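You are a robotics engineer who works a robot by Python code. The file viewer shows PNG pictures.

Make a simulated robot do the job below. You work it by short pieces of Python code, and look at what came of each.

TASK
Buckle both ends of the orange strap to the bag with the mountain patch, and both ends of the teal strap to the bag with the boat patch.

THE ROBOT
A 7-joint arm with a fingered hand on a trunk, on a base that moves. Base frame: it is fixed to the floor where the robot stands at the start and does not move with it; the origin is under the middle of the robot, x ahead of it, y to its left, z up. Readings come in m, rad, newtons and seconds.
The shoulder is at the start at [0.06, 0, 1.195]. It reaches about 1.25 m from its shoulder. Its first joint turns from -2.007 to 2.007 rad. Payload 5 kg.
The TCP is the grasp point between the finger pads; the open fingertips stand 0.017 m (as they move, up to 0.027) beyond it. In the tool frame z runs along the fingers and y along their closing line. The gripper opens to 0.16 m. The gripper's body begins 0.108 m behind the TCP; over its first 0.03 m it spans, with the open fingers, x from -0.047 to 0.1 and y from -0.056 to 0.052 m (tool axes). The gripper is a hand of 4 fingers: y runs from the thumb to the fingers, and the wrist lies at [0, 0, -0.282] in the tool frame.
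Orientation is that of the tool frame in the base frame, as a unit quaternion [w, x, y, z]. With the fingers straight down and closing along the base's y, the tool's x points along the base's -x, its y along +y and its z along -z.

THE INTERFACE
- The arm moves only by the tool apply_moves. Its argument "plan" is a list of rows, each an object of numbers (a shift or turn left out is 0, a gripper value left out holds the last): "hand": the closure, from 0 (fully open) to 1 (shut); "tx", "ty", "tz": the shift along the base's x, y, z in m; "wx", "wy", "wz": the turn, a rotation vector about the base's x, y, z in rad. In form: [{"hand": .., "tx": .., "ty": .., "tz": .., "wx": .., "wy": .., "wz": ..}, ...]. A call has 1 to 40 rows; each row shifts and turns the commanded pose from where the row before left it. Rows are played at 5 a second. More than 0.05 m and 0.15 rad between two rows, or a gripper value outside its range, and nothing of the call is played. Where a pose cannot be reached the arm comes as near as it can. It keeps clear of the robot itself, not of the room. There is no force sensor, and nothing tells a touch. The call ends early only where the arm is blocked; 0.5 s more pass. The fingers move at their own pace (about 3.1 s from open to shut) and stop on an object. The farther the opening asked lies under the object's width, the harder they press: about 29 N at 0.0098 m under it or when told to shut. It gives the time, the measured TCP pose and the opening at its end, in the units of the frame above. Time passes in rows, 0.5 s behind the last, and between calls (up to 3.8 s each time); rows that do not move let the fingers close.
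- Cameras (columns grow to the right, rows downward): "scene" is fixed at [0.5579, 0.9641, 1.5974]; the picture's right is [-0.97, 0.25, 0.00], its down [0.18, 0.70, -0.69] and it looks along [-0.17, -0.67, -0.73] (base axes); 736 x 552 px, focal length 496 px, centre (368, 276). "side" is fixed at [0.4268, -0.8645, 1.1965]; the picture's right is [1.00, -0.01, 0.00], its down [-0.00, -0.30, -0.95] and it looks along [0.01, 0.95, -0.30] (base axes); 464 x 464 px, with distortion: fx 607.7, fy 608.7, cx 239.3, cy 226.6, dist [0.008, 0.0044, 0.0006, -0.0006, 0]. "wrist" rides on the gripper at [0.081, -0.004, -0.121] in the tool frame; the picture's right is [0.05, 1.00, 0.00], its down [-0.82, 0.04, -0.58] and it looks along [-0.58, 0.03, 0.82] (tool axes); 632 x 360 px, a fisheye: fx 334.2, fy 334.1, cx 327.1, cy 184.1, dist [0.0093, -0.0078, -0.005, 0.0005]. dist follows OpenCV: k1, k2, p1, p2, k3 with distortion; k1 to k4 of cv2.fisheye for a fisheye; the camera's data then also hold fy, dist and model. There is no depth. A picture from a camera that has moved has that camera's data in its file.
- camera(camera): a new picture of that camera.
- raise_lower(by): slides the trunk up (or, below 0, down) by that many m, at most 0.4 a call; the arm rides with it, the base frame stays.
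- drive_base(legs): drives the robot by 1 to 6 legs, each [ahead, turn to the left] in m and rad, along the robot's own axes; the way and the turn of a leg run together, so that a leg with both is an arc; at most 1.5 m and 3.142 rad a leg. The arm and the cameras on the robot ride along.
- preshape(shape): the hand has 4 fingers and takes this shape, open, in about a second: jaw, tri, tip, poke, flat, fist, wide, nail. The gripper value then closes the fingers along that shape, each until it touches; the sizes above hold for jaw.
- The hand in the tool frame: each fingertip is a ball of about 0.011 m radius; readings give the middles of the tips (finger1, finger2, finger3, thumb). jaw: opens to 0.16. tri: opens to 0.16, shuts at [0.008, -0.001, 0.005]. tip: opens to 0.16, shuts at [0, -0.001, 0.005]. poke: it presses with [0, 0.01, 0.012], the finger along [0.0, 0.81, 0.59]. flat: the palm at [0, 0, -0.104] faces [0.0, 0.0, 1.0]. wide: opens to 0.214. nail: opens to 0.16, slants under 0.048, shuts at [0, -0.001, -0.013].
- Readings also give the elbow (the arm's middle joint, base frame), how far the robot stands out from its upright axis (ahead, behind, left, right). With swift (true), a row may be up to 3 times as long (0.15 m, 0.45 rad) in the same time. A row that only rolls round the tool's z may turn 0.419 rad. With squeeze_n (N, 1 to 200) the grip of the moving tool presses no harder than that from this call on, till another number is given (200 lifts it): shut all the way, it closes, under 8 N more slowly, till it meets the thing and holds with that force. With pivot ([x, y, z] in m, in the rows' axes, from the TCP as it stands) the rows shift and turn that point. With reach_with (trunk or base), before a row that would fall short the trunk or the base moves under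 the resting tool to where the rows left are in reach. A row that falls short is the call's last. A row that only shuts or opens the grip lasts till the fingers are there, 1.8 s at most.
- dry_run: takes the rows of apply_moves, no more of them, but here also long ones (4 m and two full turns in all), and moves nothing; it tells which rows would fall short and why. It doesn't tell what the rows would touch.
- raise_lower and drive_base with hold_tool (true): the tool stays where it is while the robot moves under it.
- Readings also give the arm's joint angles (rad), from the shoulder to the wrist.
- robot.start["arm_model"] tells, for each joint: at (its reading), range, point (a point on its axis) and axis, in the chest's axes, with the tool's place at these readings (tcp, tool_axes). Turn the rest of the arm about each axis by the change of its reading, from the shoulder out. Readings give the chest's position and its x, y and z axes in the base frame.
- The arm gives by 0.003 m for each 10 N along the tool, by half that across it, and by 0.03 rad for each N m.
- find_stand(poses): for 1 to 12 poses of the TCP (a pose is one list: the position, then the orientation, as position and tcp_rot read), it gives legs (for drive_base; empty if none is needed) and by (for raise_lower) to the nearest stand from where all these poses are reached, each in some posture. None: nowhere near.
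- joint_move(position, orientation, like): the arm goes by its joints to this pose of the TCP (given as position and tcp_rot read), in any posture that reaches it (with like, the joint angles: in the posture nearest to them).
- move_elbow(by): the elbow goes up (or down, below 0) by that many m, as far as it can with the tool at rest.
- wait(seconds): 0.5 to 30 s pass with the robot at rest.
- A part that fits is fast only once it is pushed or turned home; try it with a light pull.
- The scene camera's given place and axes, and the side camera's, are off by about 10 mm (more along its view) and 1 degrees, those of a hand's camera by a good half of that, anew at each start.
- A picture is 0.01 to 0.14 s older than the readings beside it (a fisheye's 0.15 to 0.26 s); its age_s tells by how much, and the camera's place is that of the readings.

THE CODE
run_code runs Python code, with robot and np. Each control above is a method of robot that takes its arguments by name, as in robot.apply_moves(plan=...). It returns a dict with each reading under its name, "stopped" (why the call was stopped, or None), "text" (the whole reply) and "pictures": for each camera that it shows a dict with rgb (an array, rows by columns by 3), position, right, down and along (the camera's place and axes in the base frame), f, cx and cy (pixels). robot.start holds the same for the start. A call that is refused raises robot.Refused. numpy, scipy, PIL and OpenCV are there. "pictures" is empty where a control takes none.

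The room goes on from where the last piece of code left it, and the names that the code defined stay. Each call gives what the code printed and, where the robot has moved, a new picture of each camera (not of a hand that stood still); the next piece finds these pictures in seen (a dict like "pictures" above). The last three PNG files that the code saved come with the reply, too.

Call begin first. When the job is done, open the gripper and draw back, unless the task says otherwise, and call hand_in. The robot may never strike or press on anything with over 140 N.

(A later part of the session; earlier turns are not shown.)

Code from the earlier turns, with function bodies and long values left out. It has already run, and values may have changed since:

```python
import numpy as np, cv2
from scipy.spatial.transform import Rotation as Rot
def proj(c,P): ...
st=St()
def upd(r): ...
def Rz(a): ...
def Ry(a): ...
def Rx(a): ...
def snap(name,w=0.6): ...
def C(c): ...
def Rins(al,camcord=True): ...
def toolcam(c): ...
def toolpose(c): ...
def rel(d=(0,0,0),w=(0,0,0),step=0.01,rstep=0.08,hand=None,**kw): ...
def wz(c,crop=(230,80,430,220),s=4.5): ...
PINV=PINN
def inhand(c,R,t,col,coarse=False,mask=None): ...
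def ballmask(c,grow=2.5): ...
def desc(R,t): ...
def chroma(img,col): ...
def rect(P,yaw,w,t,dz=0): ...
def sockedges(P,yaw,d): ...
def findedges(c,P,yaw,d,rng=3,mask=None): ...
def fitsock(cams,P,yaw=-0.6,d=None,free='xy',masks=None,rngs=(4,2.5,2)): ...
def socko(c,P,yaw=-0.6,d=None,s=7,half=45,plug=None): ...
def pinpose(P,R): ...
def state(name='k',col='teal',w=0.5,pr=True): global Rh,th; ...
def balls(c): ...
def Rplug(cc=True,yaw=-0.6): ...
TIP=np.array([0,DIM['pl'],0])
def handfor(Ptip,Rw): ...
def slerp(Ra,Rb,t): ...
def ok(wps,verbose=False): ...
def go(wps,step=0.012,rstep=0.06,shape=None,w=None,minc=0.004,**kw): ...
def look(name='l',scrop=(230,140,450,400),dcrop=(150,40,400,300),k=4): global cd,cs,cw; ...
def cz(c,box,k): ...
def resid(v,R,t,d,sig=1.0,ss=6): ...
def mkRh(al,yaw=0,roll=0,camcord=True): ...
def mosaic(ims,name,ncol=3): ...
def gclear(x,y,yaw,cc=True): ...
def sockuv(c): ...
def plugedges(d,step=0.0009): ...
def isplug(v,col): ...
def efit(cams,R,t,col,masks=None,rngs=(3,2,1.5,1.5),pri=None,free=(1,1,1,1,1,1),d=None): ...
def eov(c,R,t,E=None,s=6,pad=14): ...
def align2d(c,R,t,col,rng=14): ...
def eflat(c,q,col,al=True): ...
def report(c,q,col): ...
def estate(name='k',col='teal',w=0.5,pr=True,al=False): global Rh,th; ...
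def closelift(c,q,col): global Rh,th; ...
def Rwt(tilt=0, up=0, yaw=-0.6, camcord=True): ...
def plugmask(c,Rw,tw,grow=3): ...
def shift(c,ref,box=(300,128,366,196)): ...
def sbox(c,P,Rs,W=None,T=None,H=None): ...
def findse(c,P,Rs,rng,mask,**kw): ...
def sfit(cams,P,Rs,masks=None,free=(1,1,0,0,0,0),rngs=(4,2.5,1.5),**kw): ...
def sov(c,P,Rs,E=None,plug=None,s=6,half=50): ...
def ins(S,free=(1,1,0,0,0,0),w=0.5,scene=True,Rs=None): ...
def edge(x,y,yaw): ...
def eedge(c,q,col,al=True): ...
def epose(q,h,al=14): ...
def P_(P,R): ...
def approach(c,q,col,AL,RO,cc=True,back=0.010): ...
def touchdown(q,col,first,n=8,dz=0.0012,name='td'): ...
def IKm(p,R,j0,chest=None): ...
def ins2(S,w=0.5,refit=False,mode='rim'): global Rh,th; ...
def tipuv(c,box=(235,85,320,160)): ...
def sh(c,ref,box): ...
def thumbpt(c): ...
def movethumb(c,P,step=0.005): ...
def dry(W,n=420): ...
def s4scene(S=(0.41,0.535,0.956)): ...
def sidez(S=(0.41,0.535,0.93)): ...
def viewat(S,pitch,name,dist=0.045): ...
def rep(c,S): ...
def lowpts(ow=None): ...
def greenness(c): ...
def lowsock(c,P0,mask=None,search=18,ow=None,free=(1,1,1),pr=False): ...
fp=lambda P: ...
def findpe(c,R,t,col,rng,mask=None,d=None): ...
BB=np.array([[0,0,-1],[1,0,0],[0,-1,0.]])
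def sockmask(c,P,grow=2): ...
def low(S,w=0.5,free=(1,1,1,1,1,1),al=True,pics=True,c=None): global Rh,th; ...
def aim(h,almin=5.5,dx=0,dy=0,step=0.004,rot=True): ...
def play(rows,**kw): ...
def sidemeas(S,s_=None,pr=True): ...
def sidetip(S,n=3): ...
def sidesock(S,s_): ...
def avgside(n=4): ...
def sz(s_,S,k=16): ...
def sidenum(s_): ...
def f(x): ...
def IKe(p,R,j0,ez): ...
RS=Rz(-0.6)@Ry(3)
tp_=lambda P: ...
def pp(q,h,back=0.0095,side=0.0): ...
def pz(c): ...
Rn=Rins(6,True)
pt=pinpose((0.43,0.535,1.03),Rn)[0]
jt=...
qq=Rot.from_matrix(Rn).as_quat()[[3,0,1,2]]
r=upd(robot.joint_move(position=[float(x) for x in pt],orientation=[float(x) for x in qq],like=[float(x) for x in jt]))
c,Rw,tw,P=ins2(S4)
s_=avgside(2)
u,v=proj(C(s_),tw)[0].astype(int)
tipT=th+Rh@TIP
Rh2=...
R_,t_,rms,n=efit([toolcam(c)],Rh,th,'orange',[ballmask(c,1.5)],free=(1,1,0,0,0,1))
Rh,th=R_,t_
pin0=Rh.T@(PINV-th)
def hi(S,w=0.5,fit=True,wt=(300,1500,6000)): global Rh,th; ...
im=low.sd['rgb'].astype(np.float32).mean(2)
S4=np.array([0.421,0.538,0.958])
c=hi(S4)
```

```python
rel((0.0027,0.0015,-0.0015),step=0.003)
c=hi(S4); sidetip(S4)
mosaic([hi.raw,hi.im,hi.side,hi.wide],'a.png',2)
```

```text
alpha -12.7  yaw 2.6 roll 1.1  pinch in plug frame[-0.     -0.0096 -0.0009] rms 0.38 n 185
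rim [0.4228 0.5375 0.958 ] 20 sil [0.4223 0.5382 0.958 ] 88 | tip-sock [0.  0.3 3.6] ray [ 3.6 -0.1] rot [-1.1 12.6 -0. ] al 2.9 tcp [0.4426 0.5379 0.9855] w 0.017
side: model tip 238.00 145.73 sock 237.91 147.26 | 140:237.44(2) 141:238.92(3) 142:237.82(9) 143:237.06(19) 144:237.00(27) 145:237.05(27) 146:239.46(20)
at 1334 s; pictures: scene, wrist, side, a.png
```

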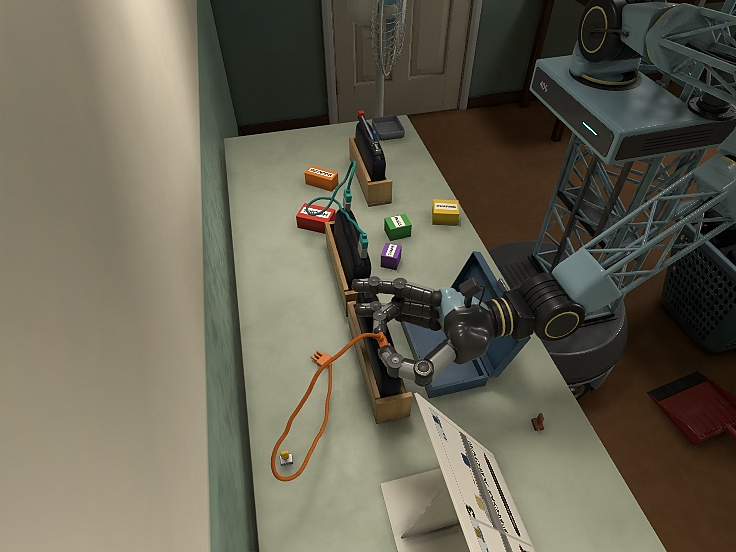

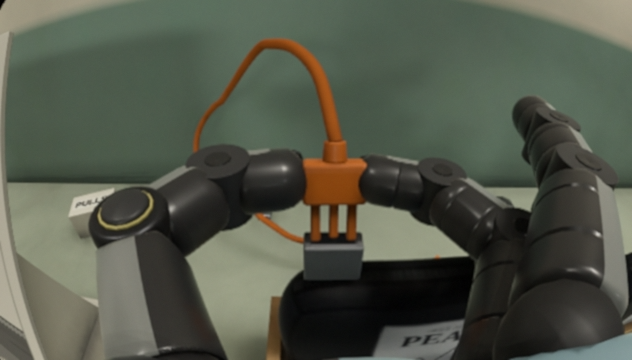

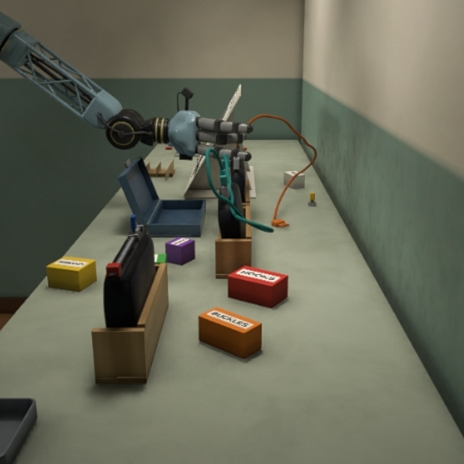

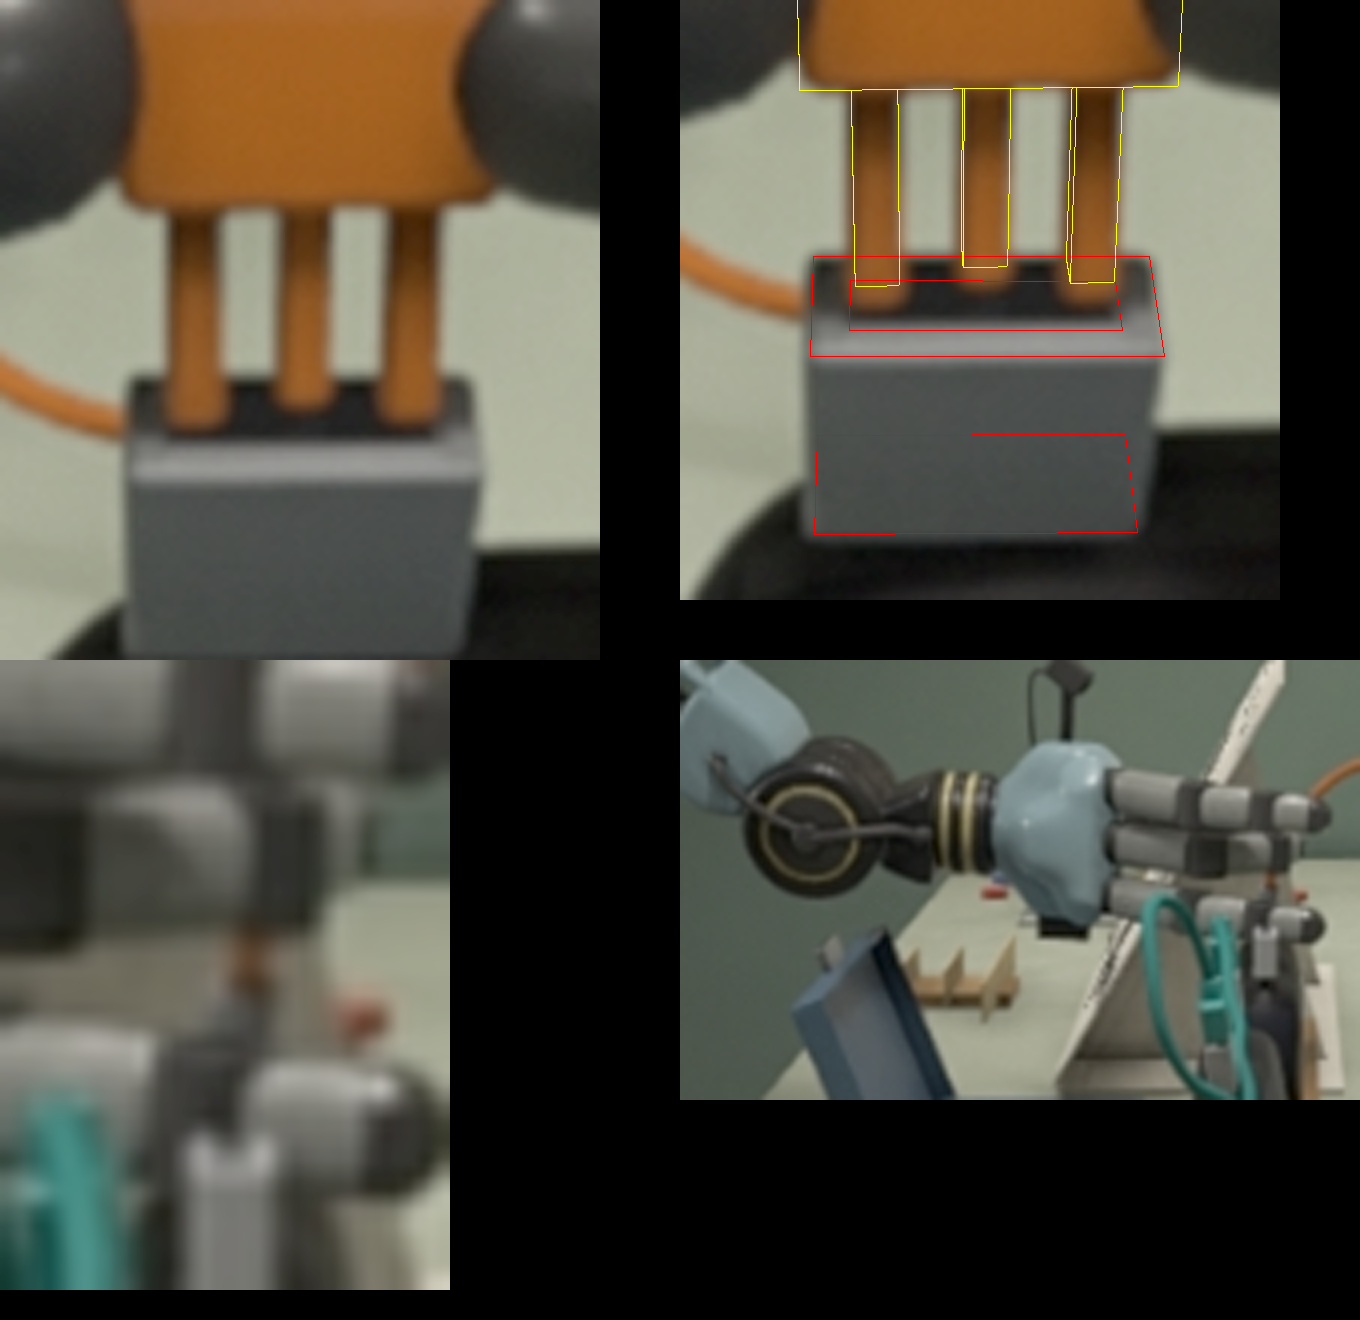

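```python
rel((0.0,0.0,-0.004),step=0.002)
c=hi(S4); sidetip(S4)
mosaic([hi.raw,hi.im,hi.side,hi.wide],'a.png',2)
```

```text
alpha -12.6  yaw 2.6 roll 1.1  pinch in plug frame[ 0.     -0.0096 -0.0009] rms 0.48 n 185
rim [0.4212 0.5377 0.958 ] 5 sil [0.4231 0.5385 0.958 ] 86 | tip-sock [ 0.7 -0.1 -0.7] ray [-0.1 -0. ] rot [-1.  12.4 -0.1] al 2.8 tcp [0.4434 0.538  0.9812] w 0.017
side: model tip 237.63 147.05 sock 237.36 146.74 | 142:238.62(3) 143:238.54(4) 144:237.37(9) 145:237.44(16) 146:238.77(19) 147:243.26(34) 148:243.60(42)
at 1337 s; pictures: scene, wrist, side, a.png
```

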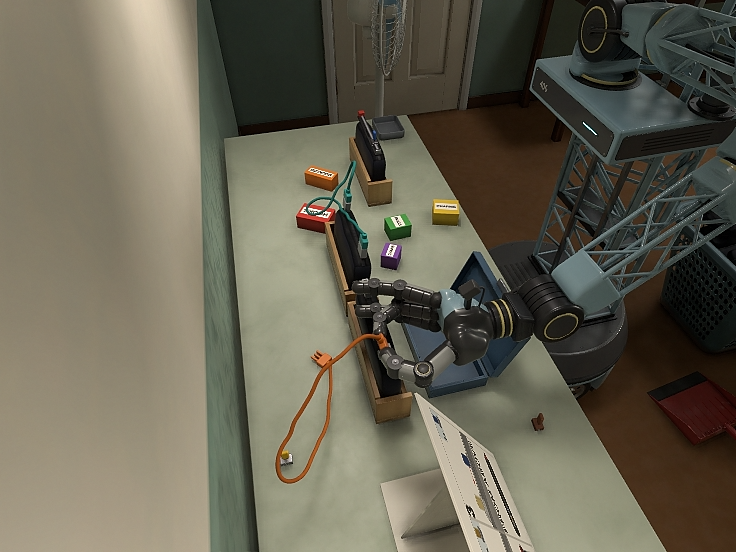

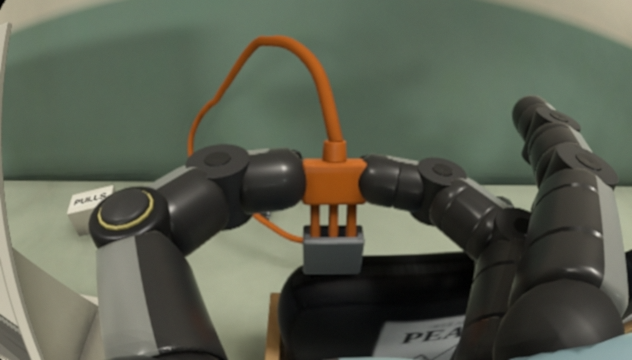

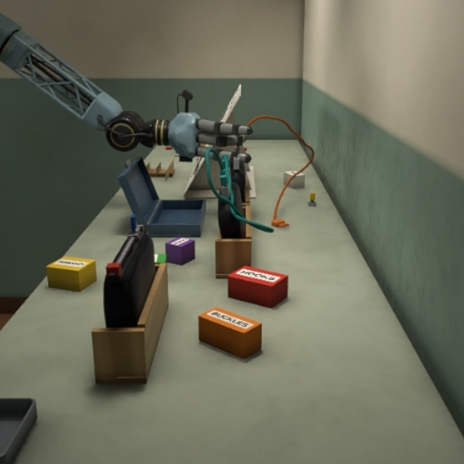

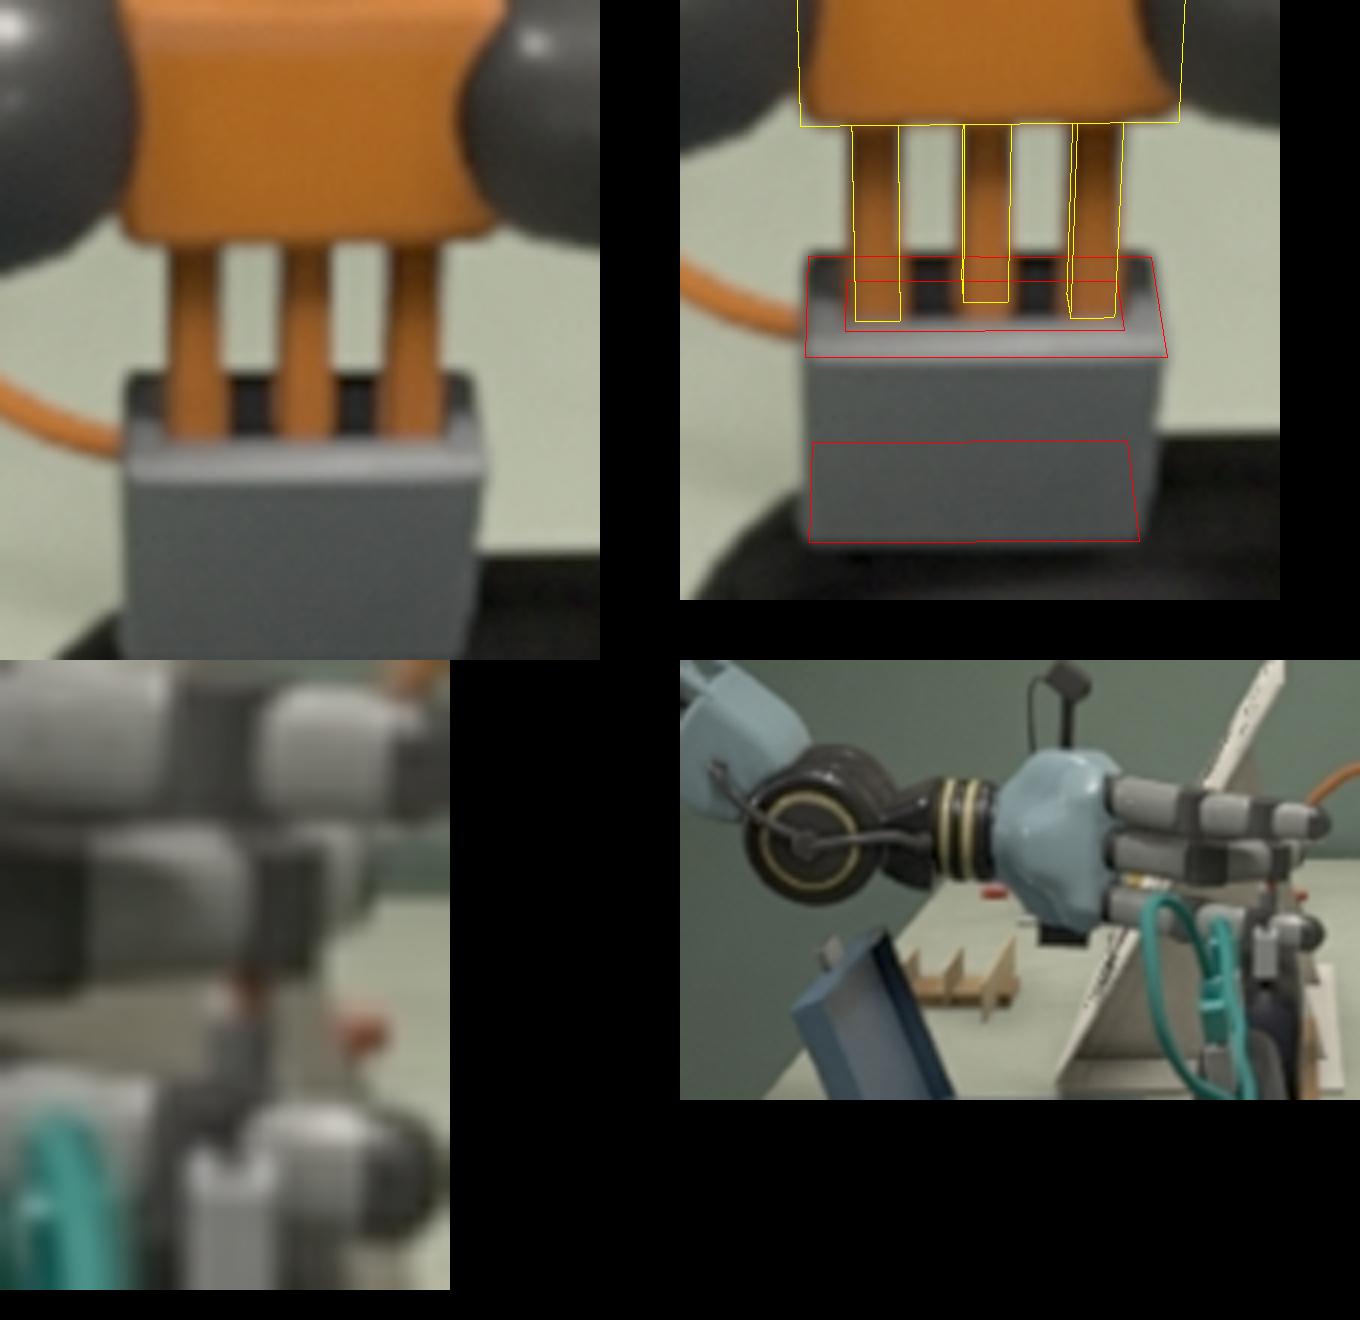

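```python
rel((-0.0012,0.0,-0.002),step=0.002)
c=hi(S4); sidetip(S4)
mosaic([hi.raw,hi.im,hi.side,hi.wide],'a.png',2)
```

```text
alpha -13.5  yaw 2.6 roll 1.0  pinch in plug frame[-0.0003 -0.0092 -0.0009] rms 0.43 n 187
rim [0.4227 0.5379 0.958 ] 10 sil [0.4228 0.5386 0.958 ] 84 | tip-sock [ 0.3  0.3 -0.6] ray [-0.3  0.4] rot [-1.1 13.4 -0.1] al 2.8 tcp [0.4432 0.5381 0.9808] w 0.0169
side: model tip 237.40 146.94 sock 237.28 146.71 | 141:234.93(2) 142:238.04(3) 143:239.50(4) 144:237.90(6) 145:237.68(13) 146:237.90(18) 147:240.60(25)
at 1339 s; pictures: scene, wrist, side, a.png
```

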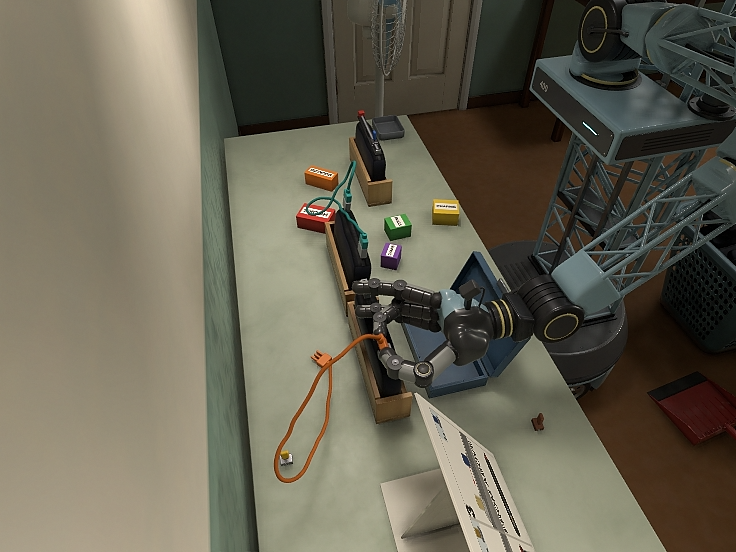

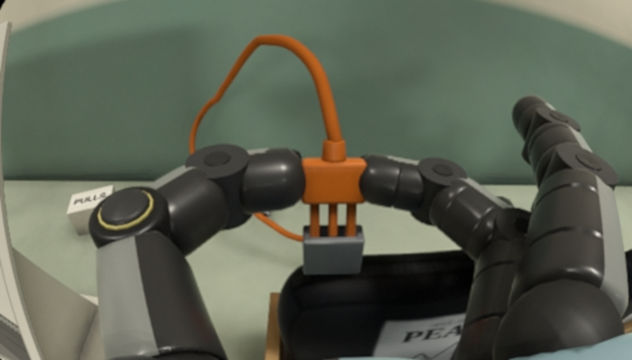

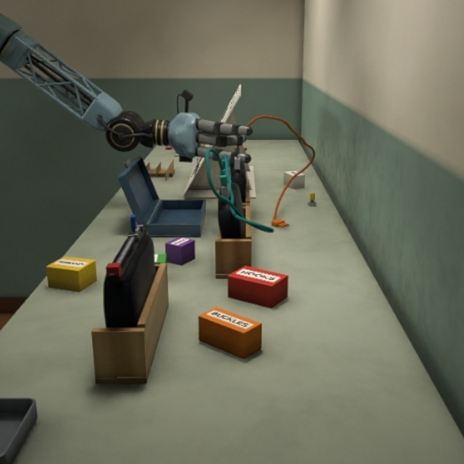

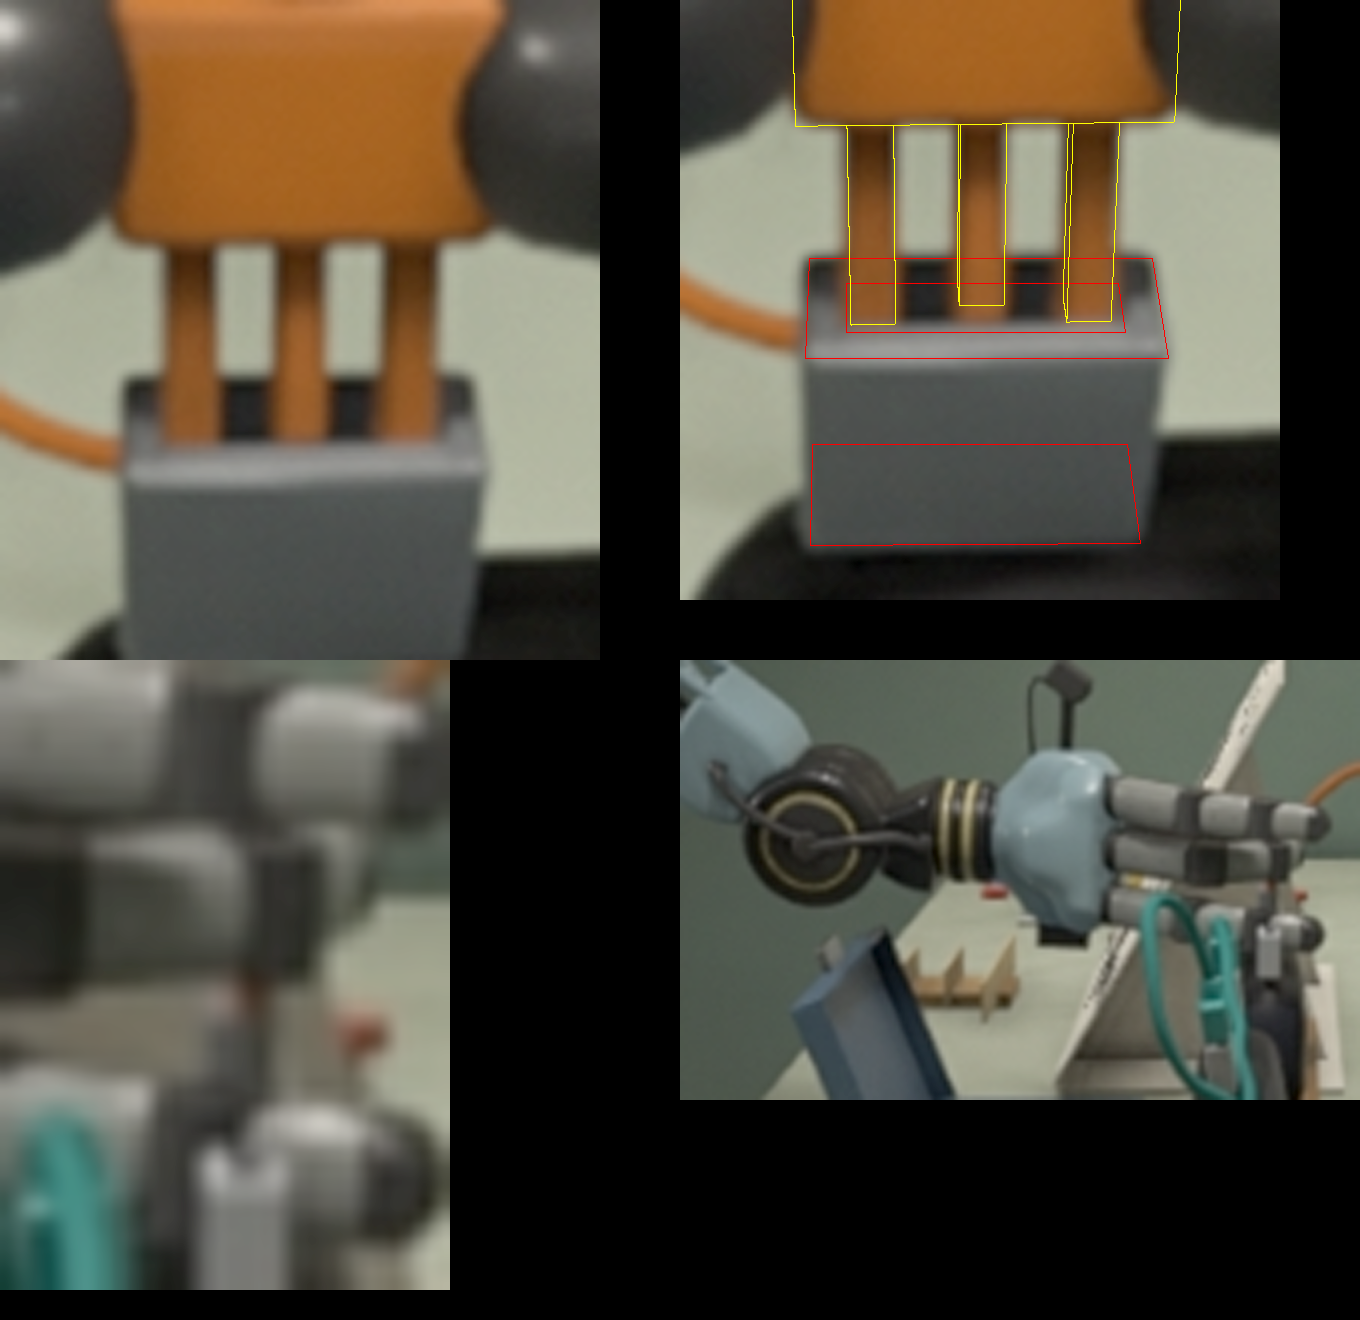

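```python
rel((-0.004,-0.0003,0.0),step=0.002)
c=hi(S4); sidetip(S4)
mosaic([hi.raw,hi.im,hi.side,hi.wide],'a.png',2)
```

```text
alpha -13.4  yaw 2.7 roll 1.0  pinch in plug frame[-0.0004 -0.009  -0.0009] rms 0.42 n 188
rim [0.4194 0.5372 0.958 ] 19 sil [0.4194 0.5381 0.958 ] 87 | tip-sock [-0.7  0.5 -0.2] ray [-0.8  0.5] rot [-1.2 13.3 -0. ] al 2.9 tcp [0.4388 0.5376 0.9811] w 0.0169
side: model tip 235.87 147.40 sock 236.17 147.37 | 142:239.09(3) 143:240.44(5) 144:237.14(6) 145:236.00(11) 146:235.77(14) 147:236.47(15) 148:237.71(17)
at 1341 s; pictures: scene, wrist, side, a.png
```

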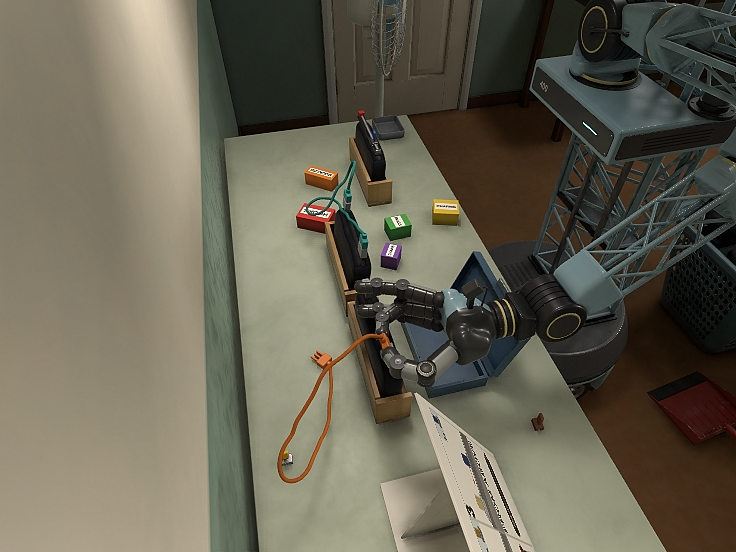

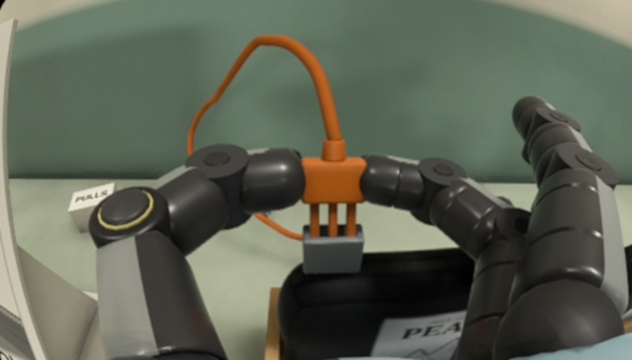

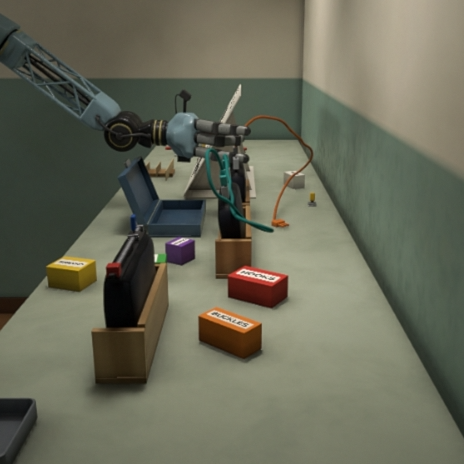

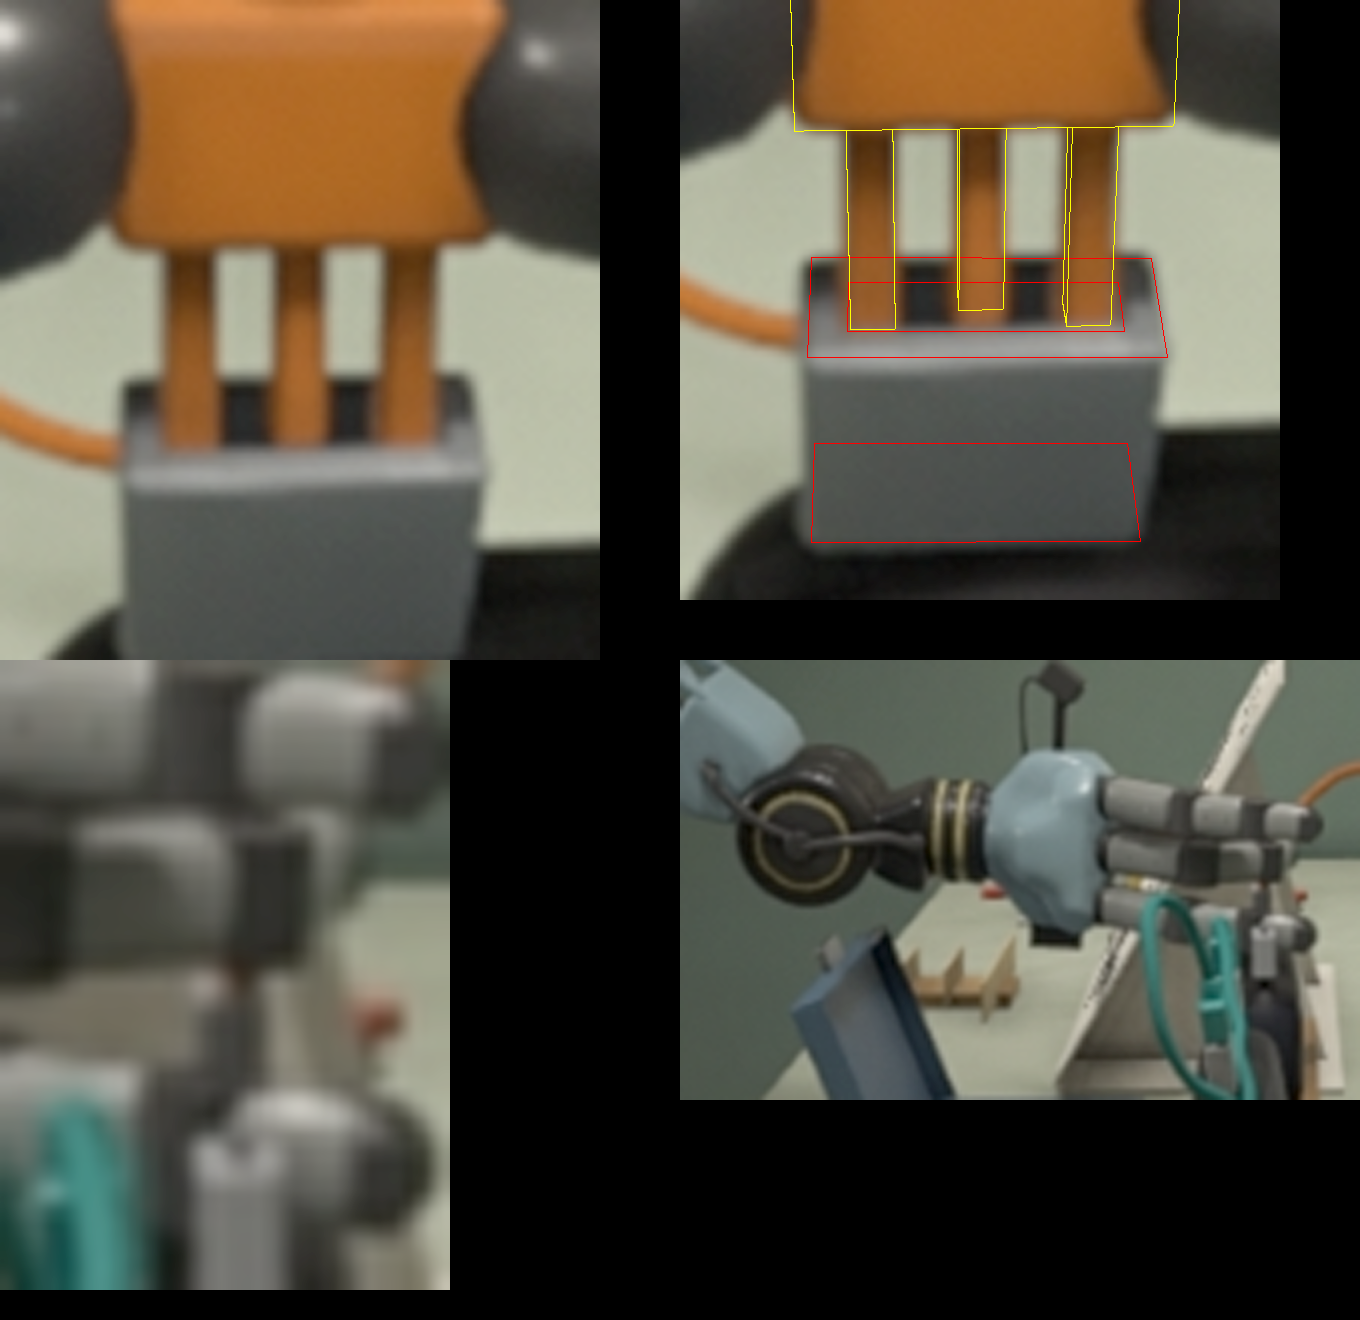

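```python
rel((-0.014,0.0,-0.001),step=0.002)
RS=Rz(-0.6)@Ry(-4)
c=hi((0.405,0.538,0.957)); sidetip(S4)
mosaic([hi.raw,hi.im,hi.side,hi.wide],'a.png',2)
```

```text
alpha -11.2  yaw 1.8 roll 1.1  pinch in plug frame[-0.0006 -0.0088 -0.0009] rms 0.52 n 170
rim [0.405  0.5385 0.957 ] 1 sil [0.4039 0.539  0.957 ] 93 | tip-sock [-0.3  0.5 -1. ] ray [-1.2  0.6] rot [-0.2 18.  -0.3] al 2.8 tcp [0.4227 0.5382 0.9794] w 0.0169
side: model tip 230.18 147.44 sock 230.26 147.05 | 142:231.79(5) 143:235.25(7) 144:234.67(8) 145:231.59(9) 146:230.43(9) 147:230.24(10) 148:230.49(10)
at 1344 s; pictures: scene, wrist, side, a.png
```

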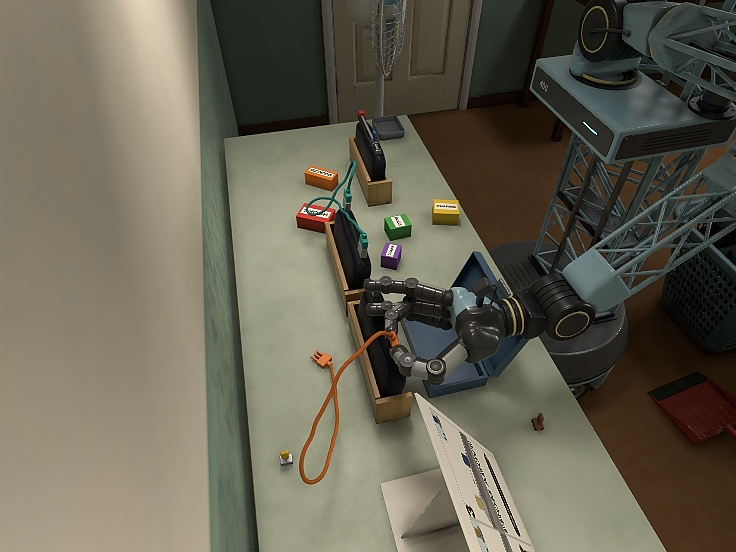

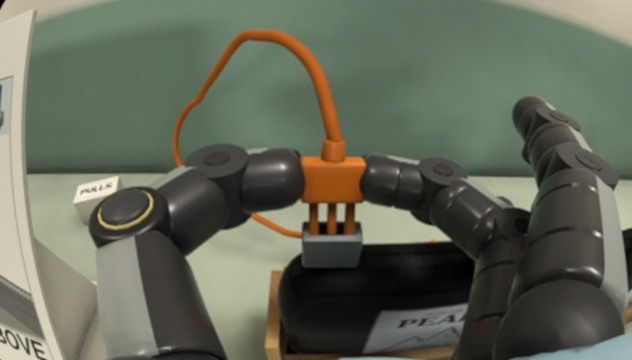

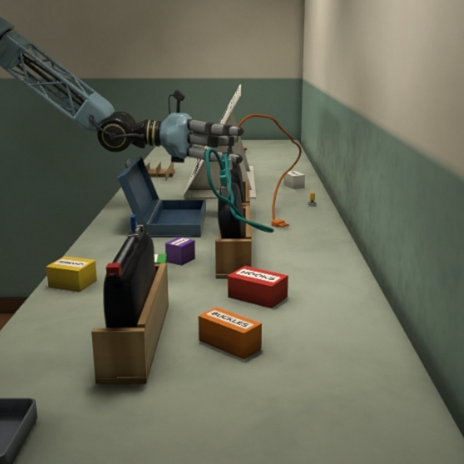

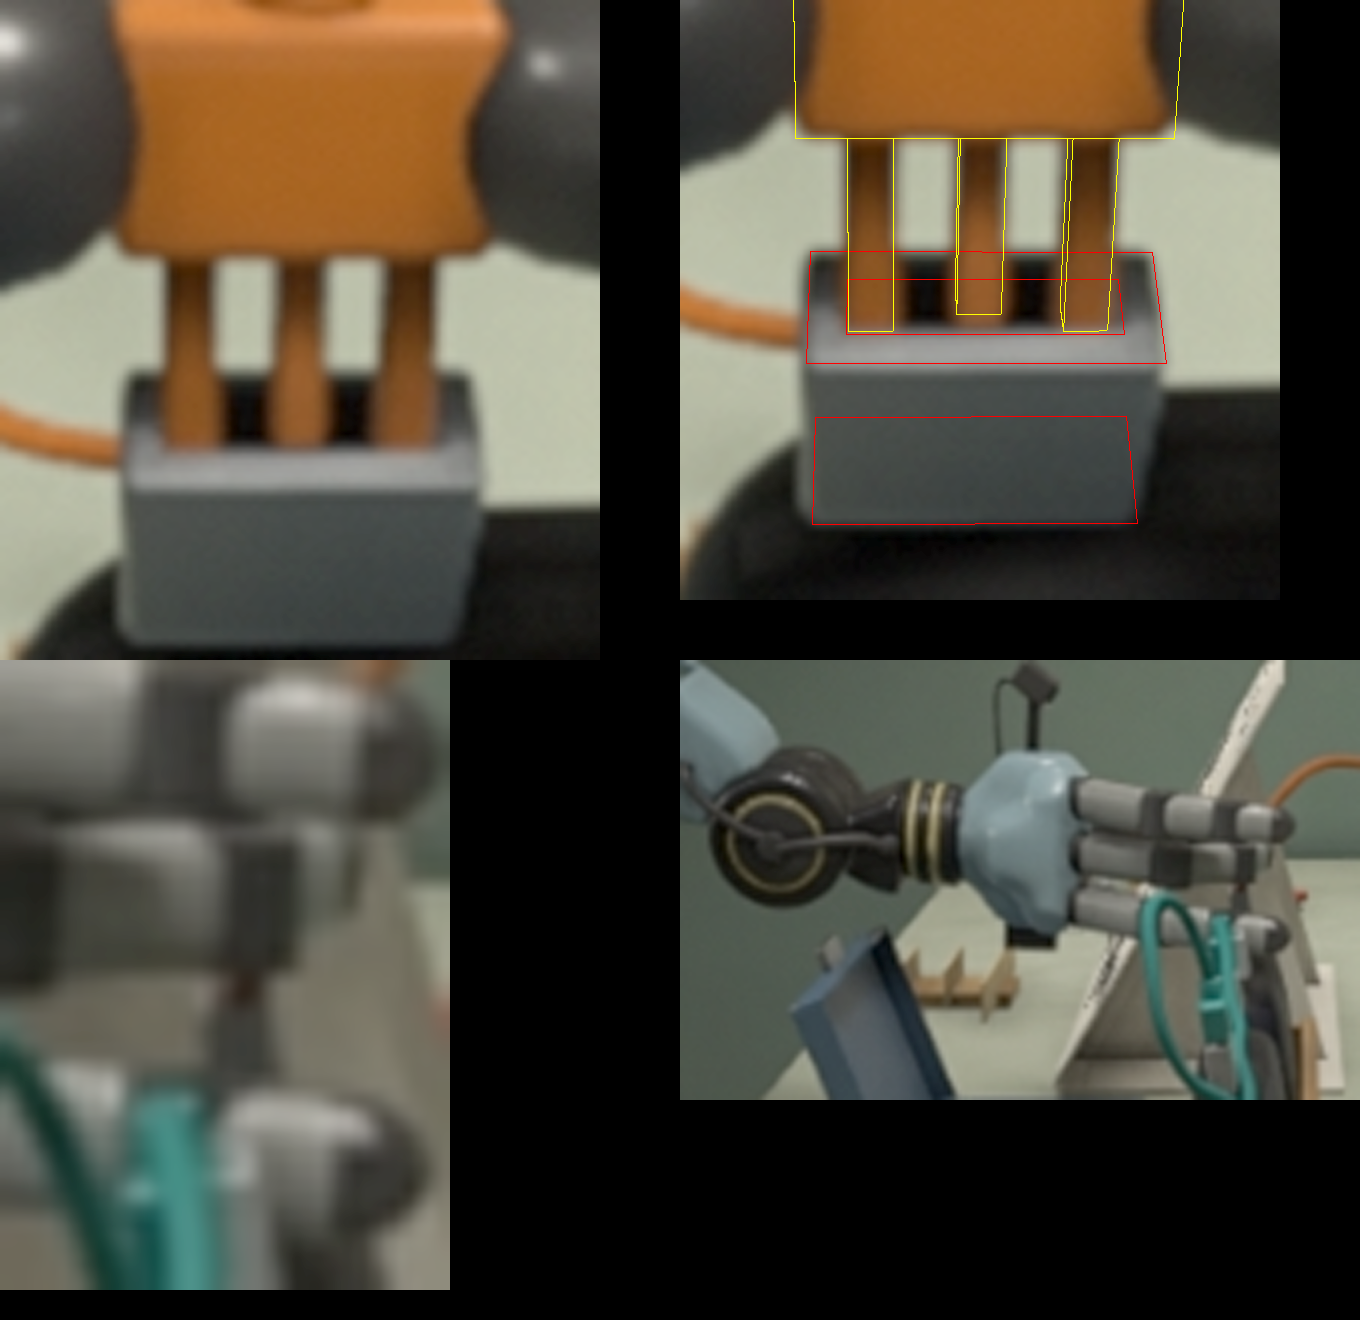

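```python
rel((-0.005,0.0,0.0),step=0.0015)
RS=Rz(-0.6)@Ry(-5)
c=hi((0.403,0.538,0.9565)); sidetip(S4)
mosaic([hi.raw,hi.im,hi.side,hi.wide],'a.png',2)
```

```text
alpha -8.2  yaw 1.9 roll 1.2  pinch in plug frame[-0.0008 -0.0085 -0.0009] rms 0.63 n 179
rim [0.4039 0.5381 0.9565] 18 sil [0.4044 0.5389 0.9565] 81 | tip-sock [-0.8  0.2  0.2] ray [-0.8  0.2] rot [-0.5 15.9 -0.2] al 2.7 tcp [0.4209 0.5375 0.98  ] w 0.0166
side: model tip 229.39 147.85 sock 229.75 147.91 | 142:232.58(5) 143:234.34(7) 144:233.88(8) 145:231.20(9) 146:229.45(9) 147:229.03(9) 148:229.07(10)
at 1345 s; pictures: scene, wrist, side, a.png
```

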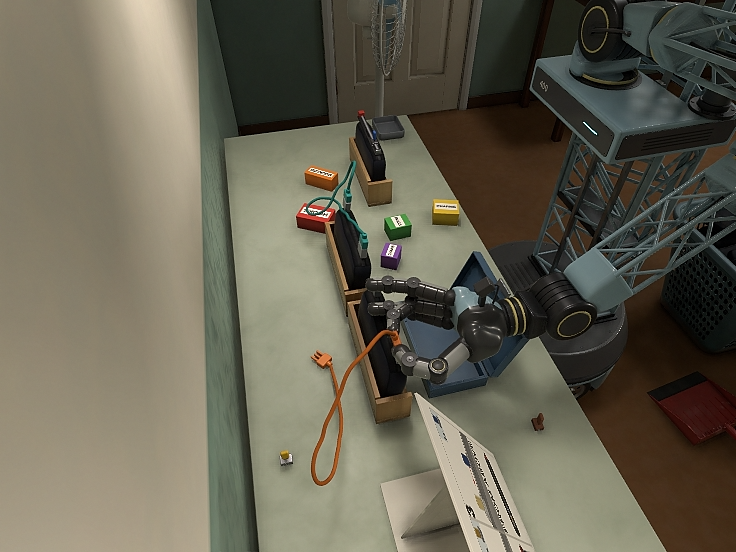

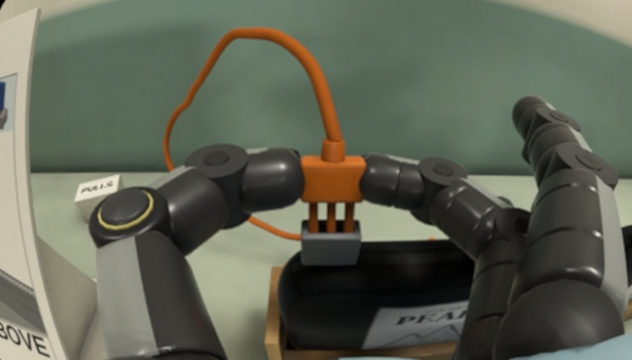

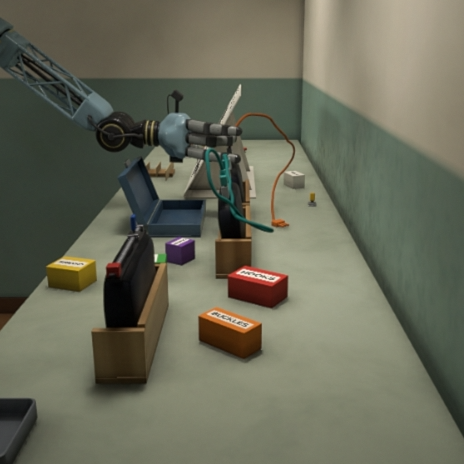

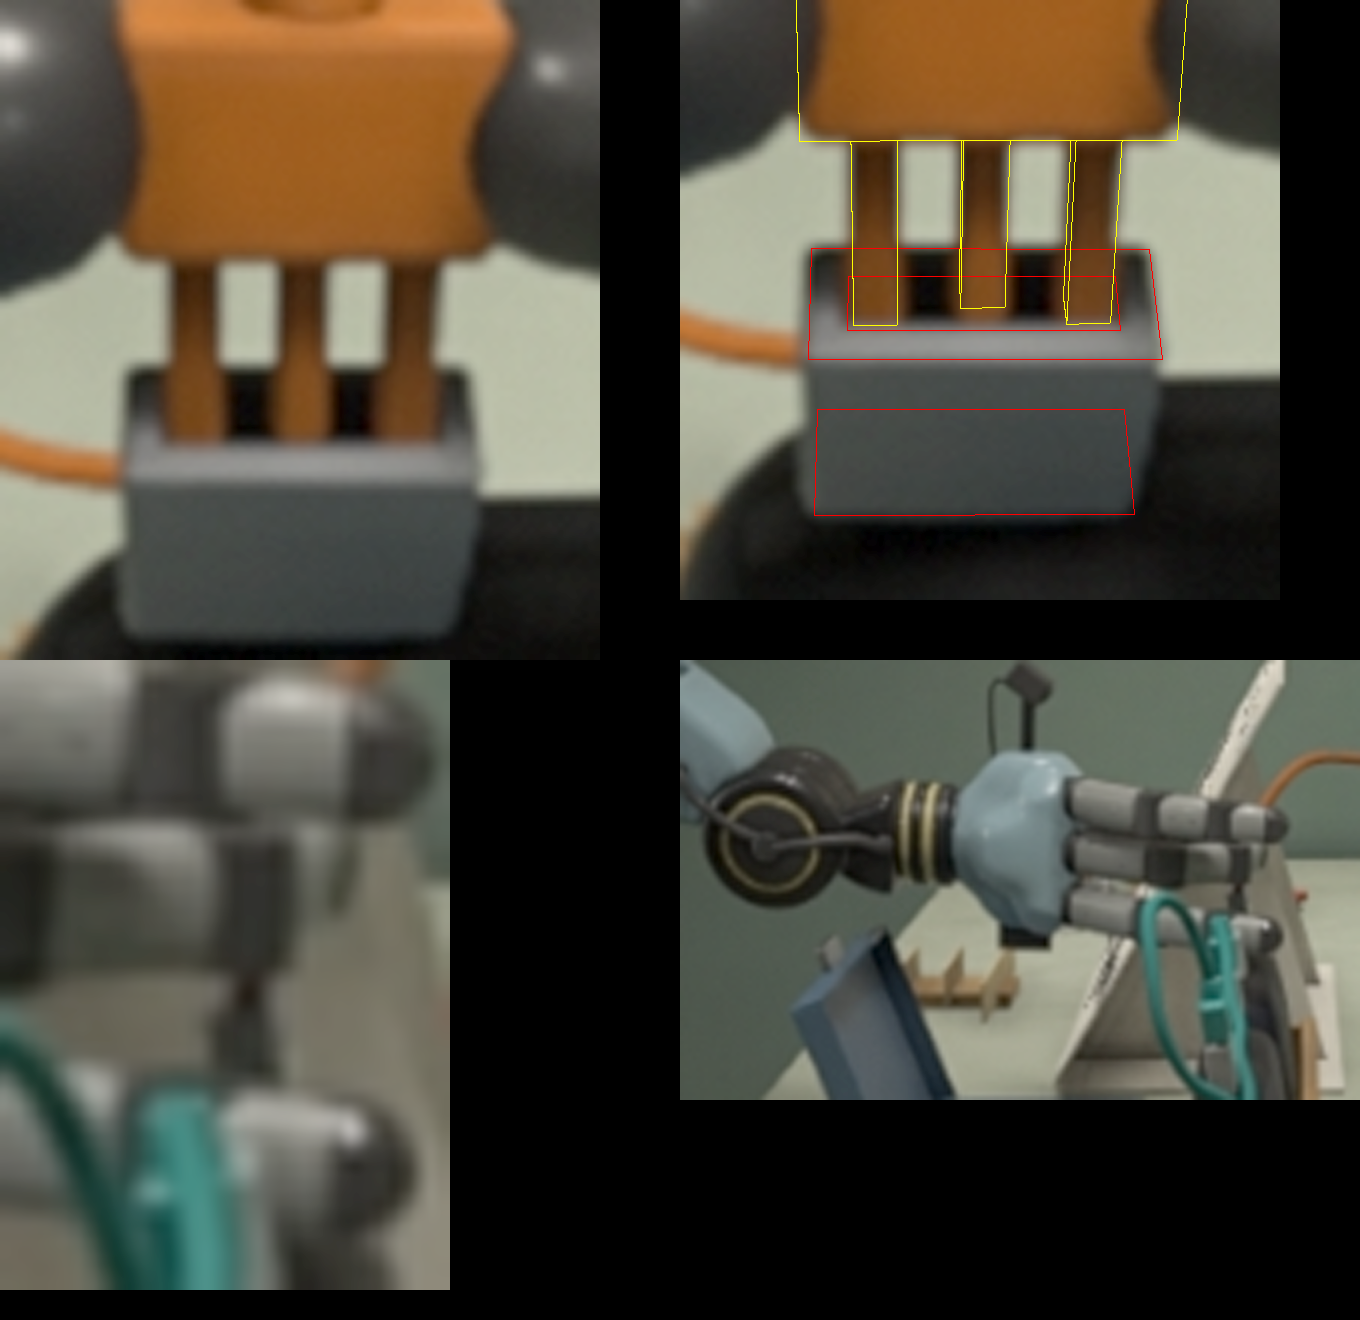

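```python
rel((-0.004,0.0,0.0003),step=0.0015)
c=hi((0.403,0.538,0.9565)); sidetip(S4)
mosaic([hi.raw,hi.im,hi.side,hi.wide],'a.png',2)
```

```text
alpha -2.7  yaw 1.8 roll 1.4  pinch in plug frame[-0.0008 -0.008  -0.0009] rms 0.62 n 156
rim [0.4018 0.5365 0.9565] 12 sil [0.4025 0.5394 0.9565] 91 | tip-sock [-1.3  0.7 -0.6] ray [-2.   0.8] rot [-0.5 10.3 -0.2] al 2.6 tcp [0.4161 0.5381 0.9792] w 0.0164
side: model tip 228.78 148.03 sock 229.32 147.78 | 143:233.77(9) 144:233.07(9) 145:231.63(10) 146:229.91(10) 147:229.31(10) 148:229.42(10) 149:229.50(10)
at 1347 s; pictures: scene, wrist, side, a.png
```

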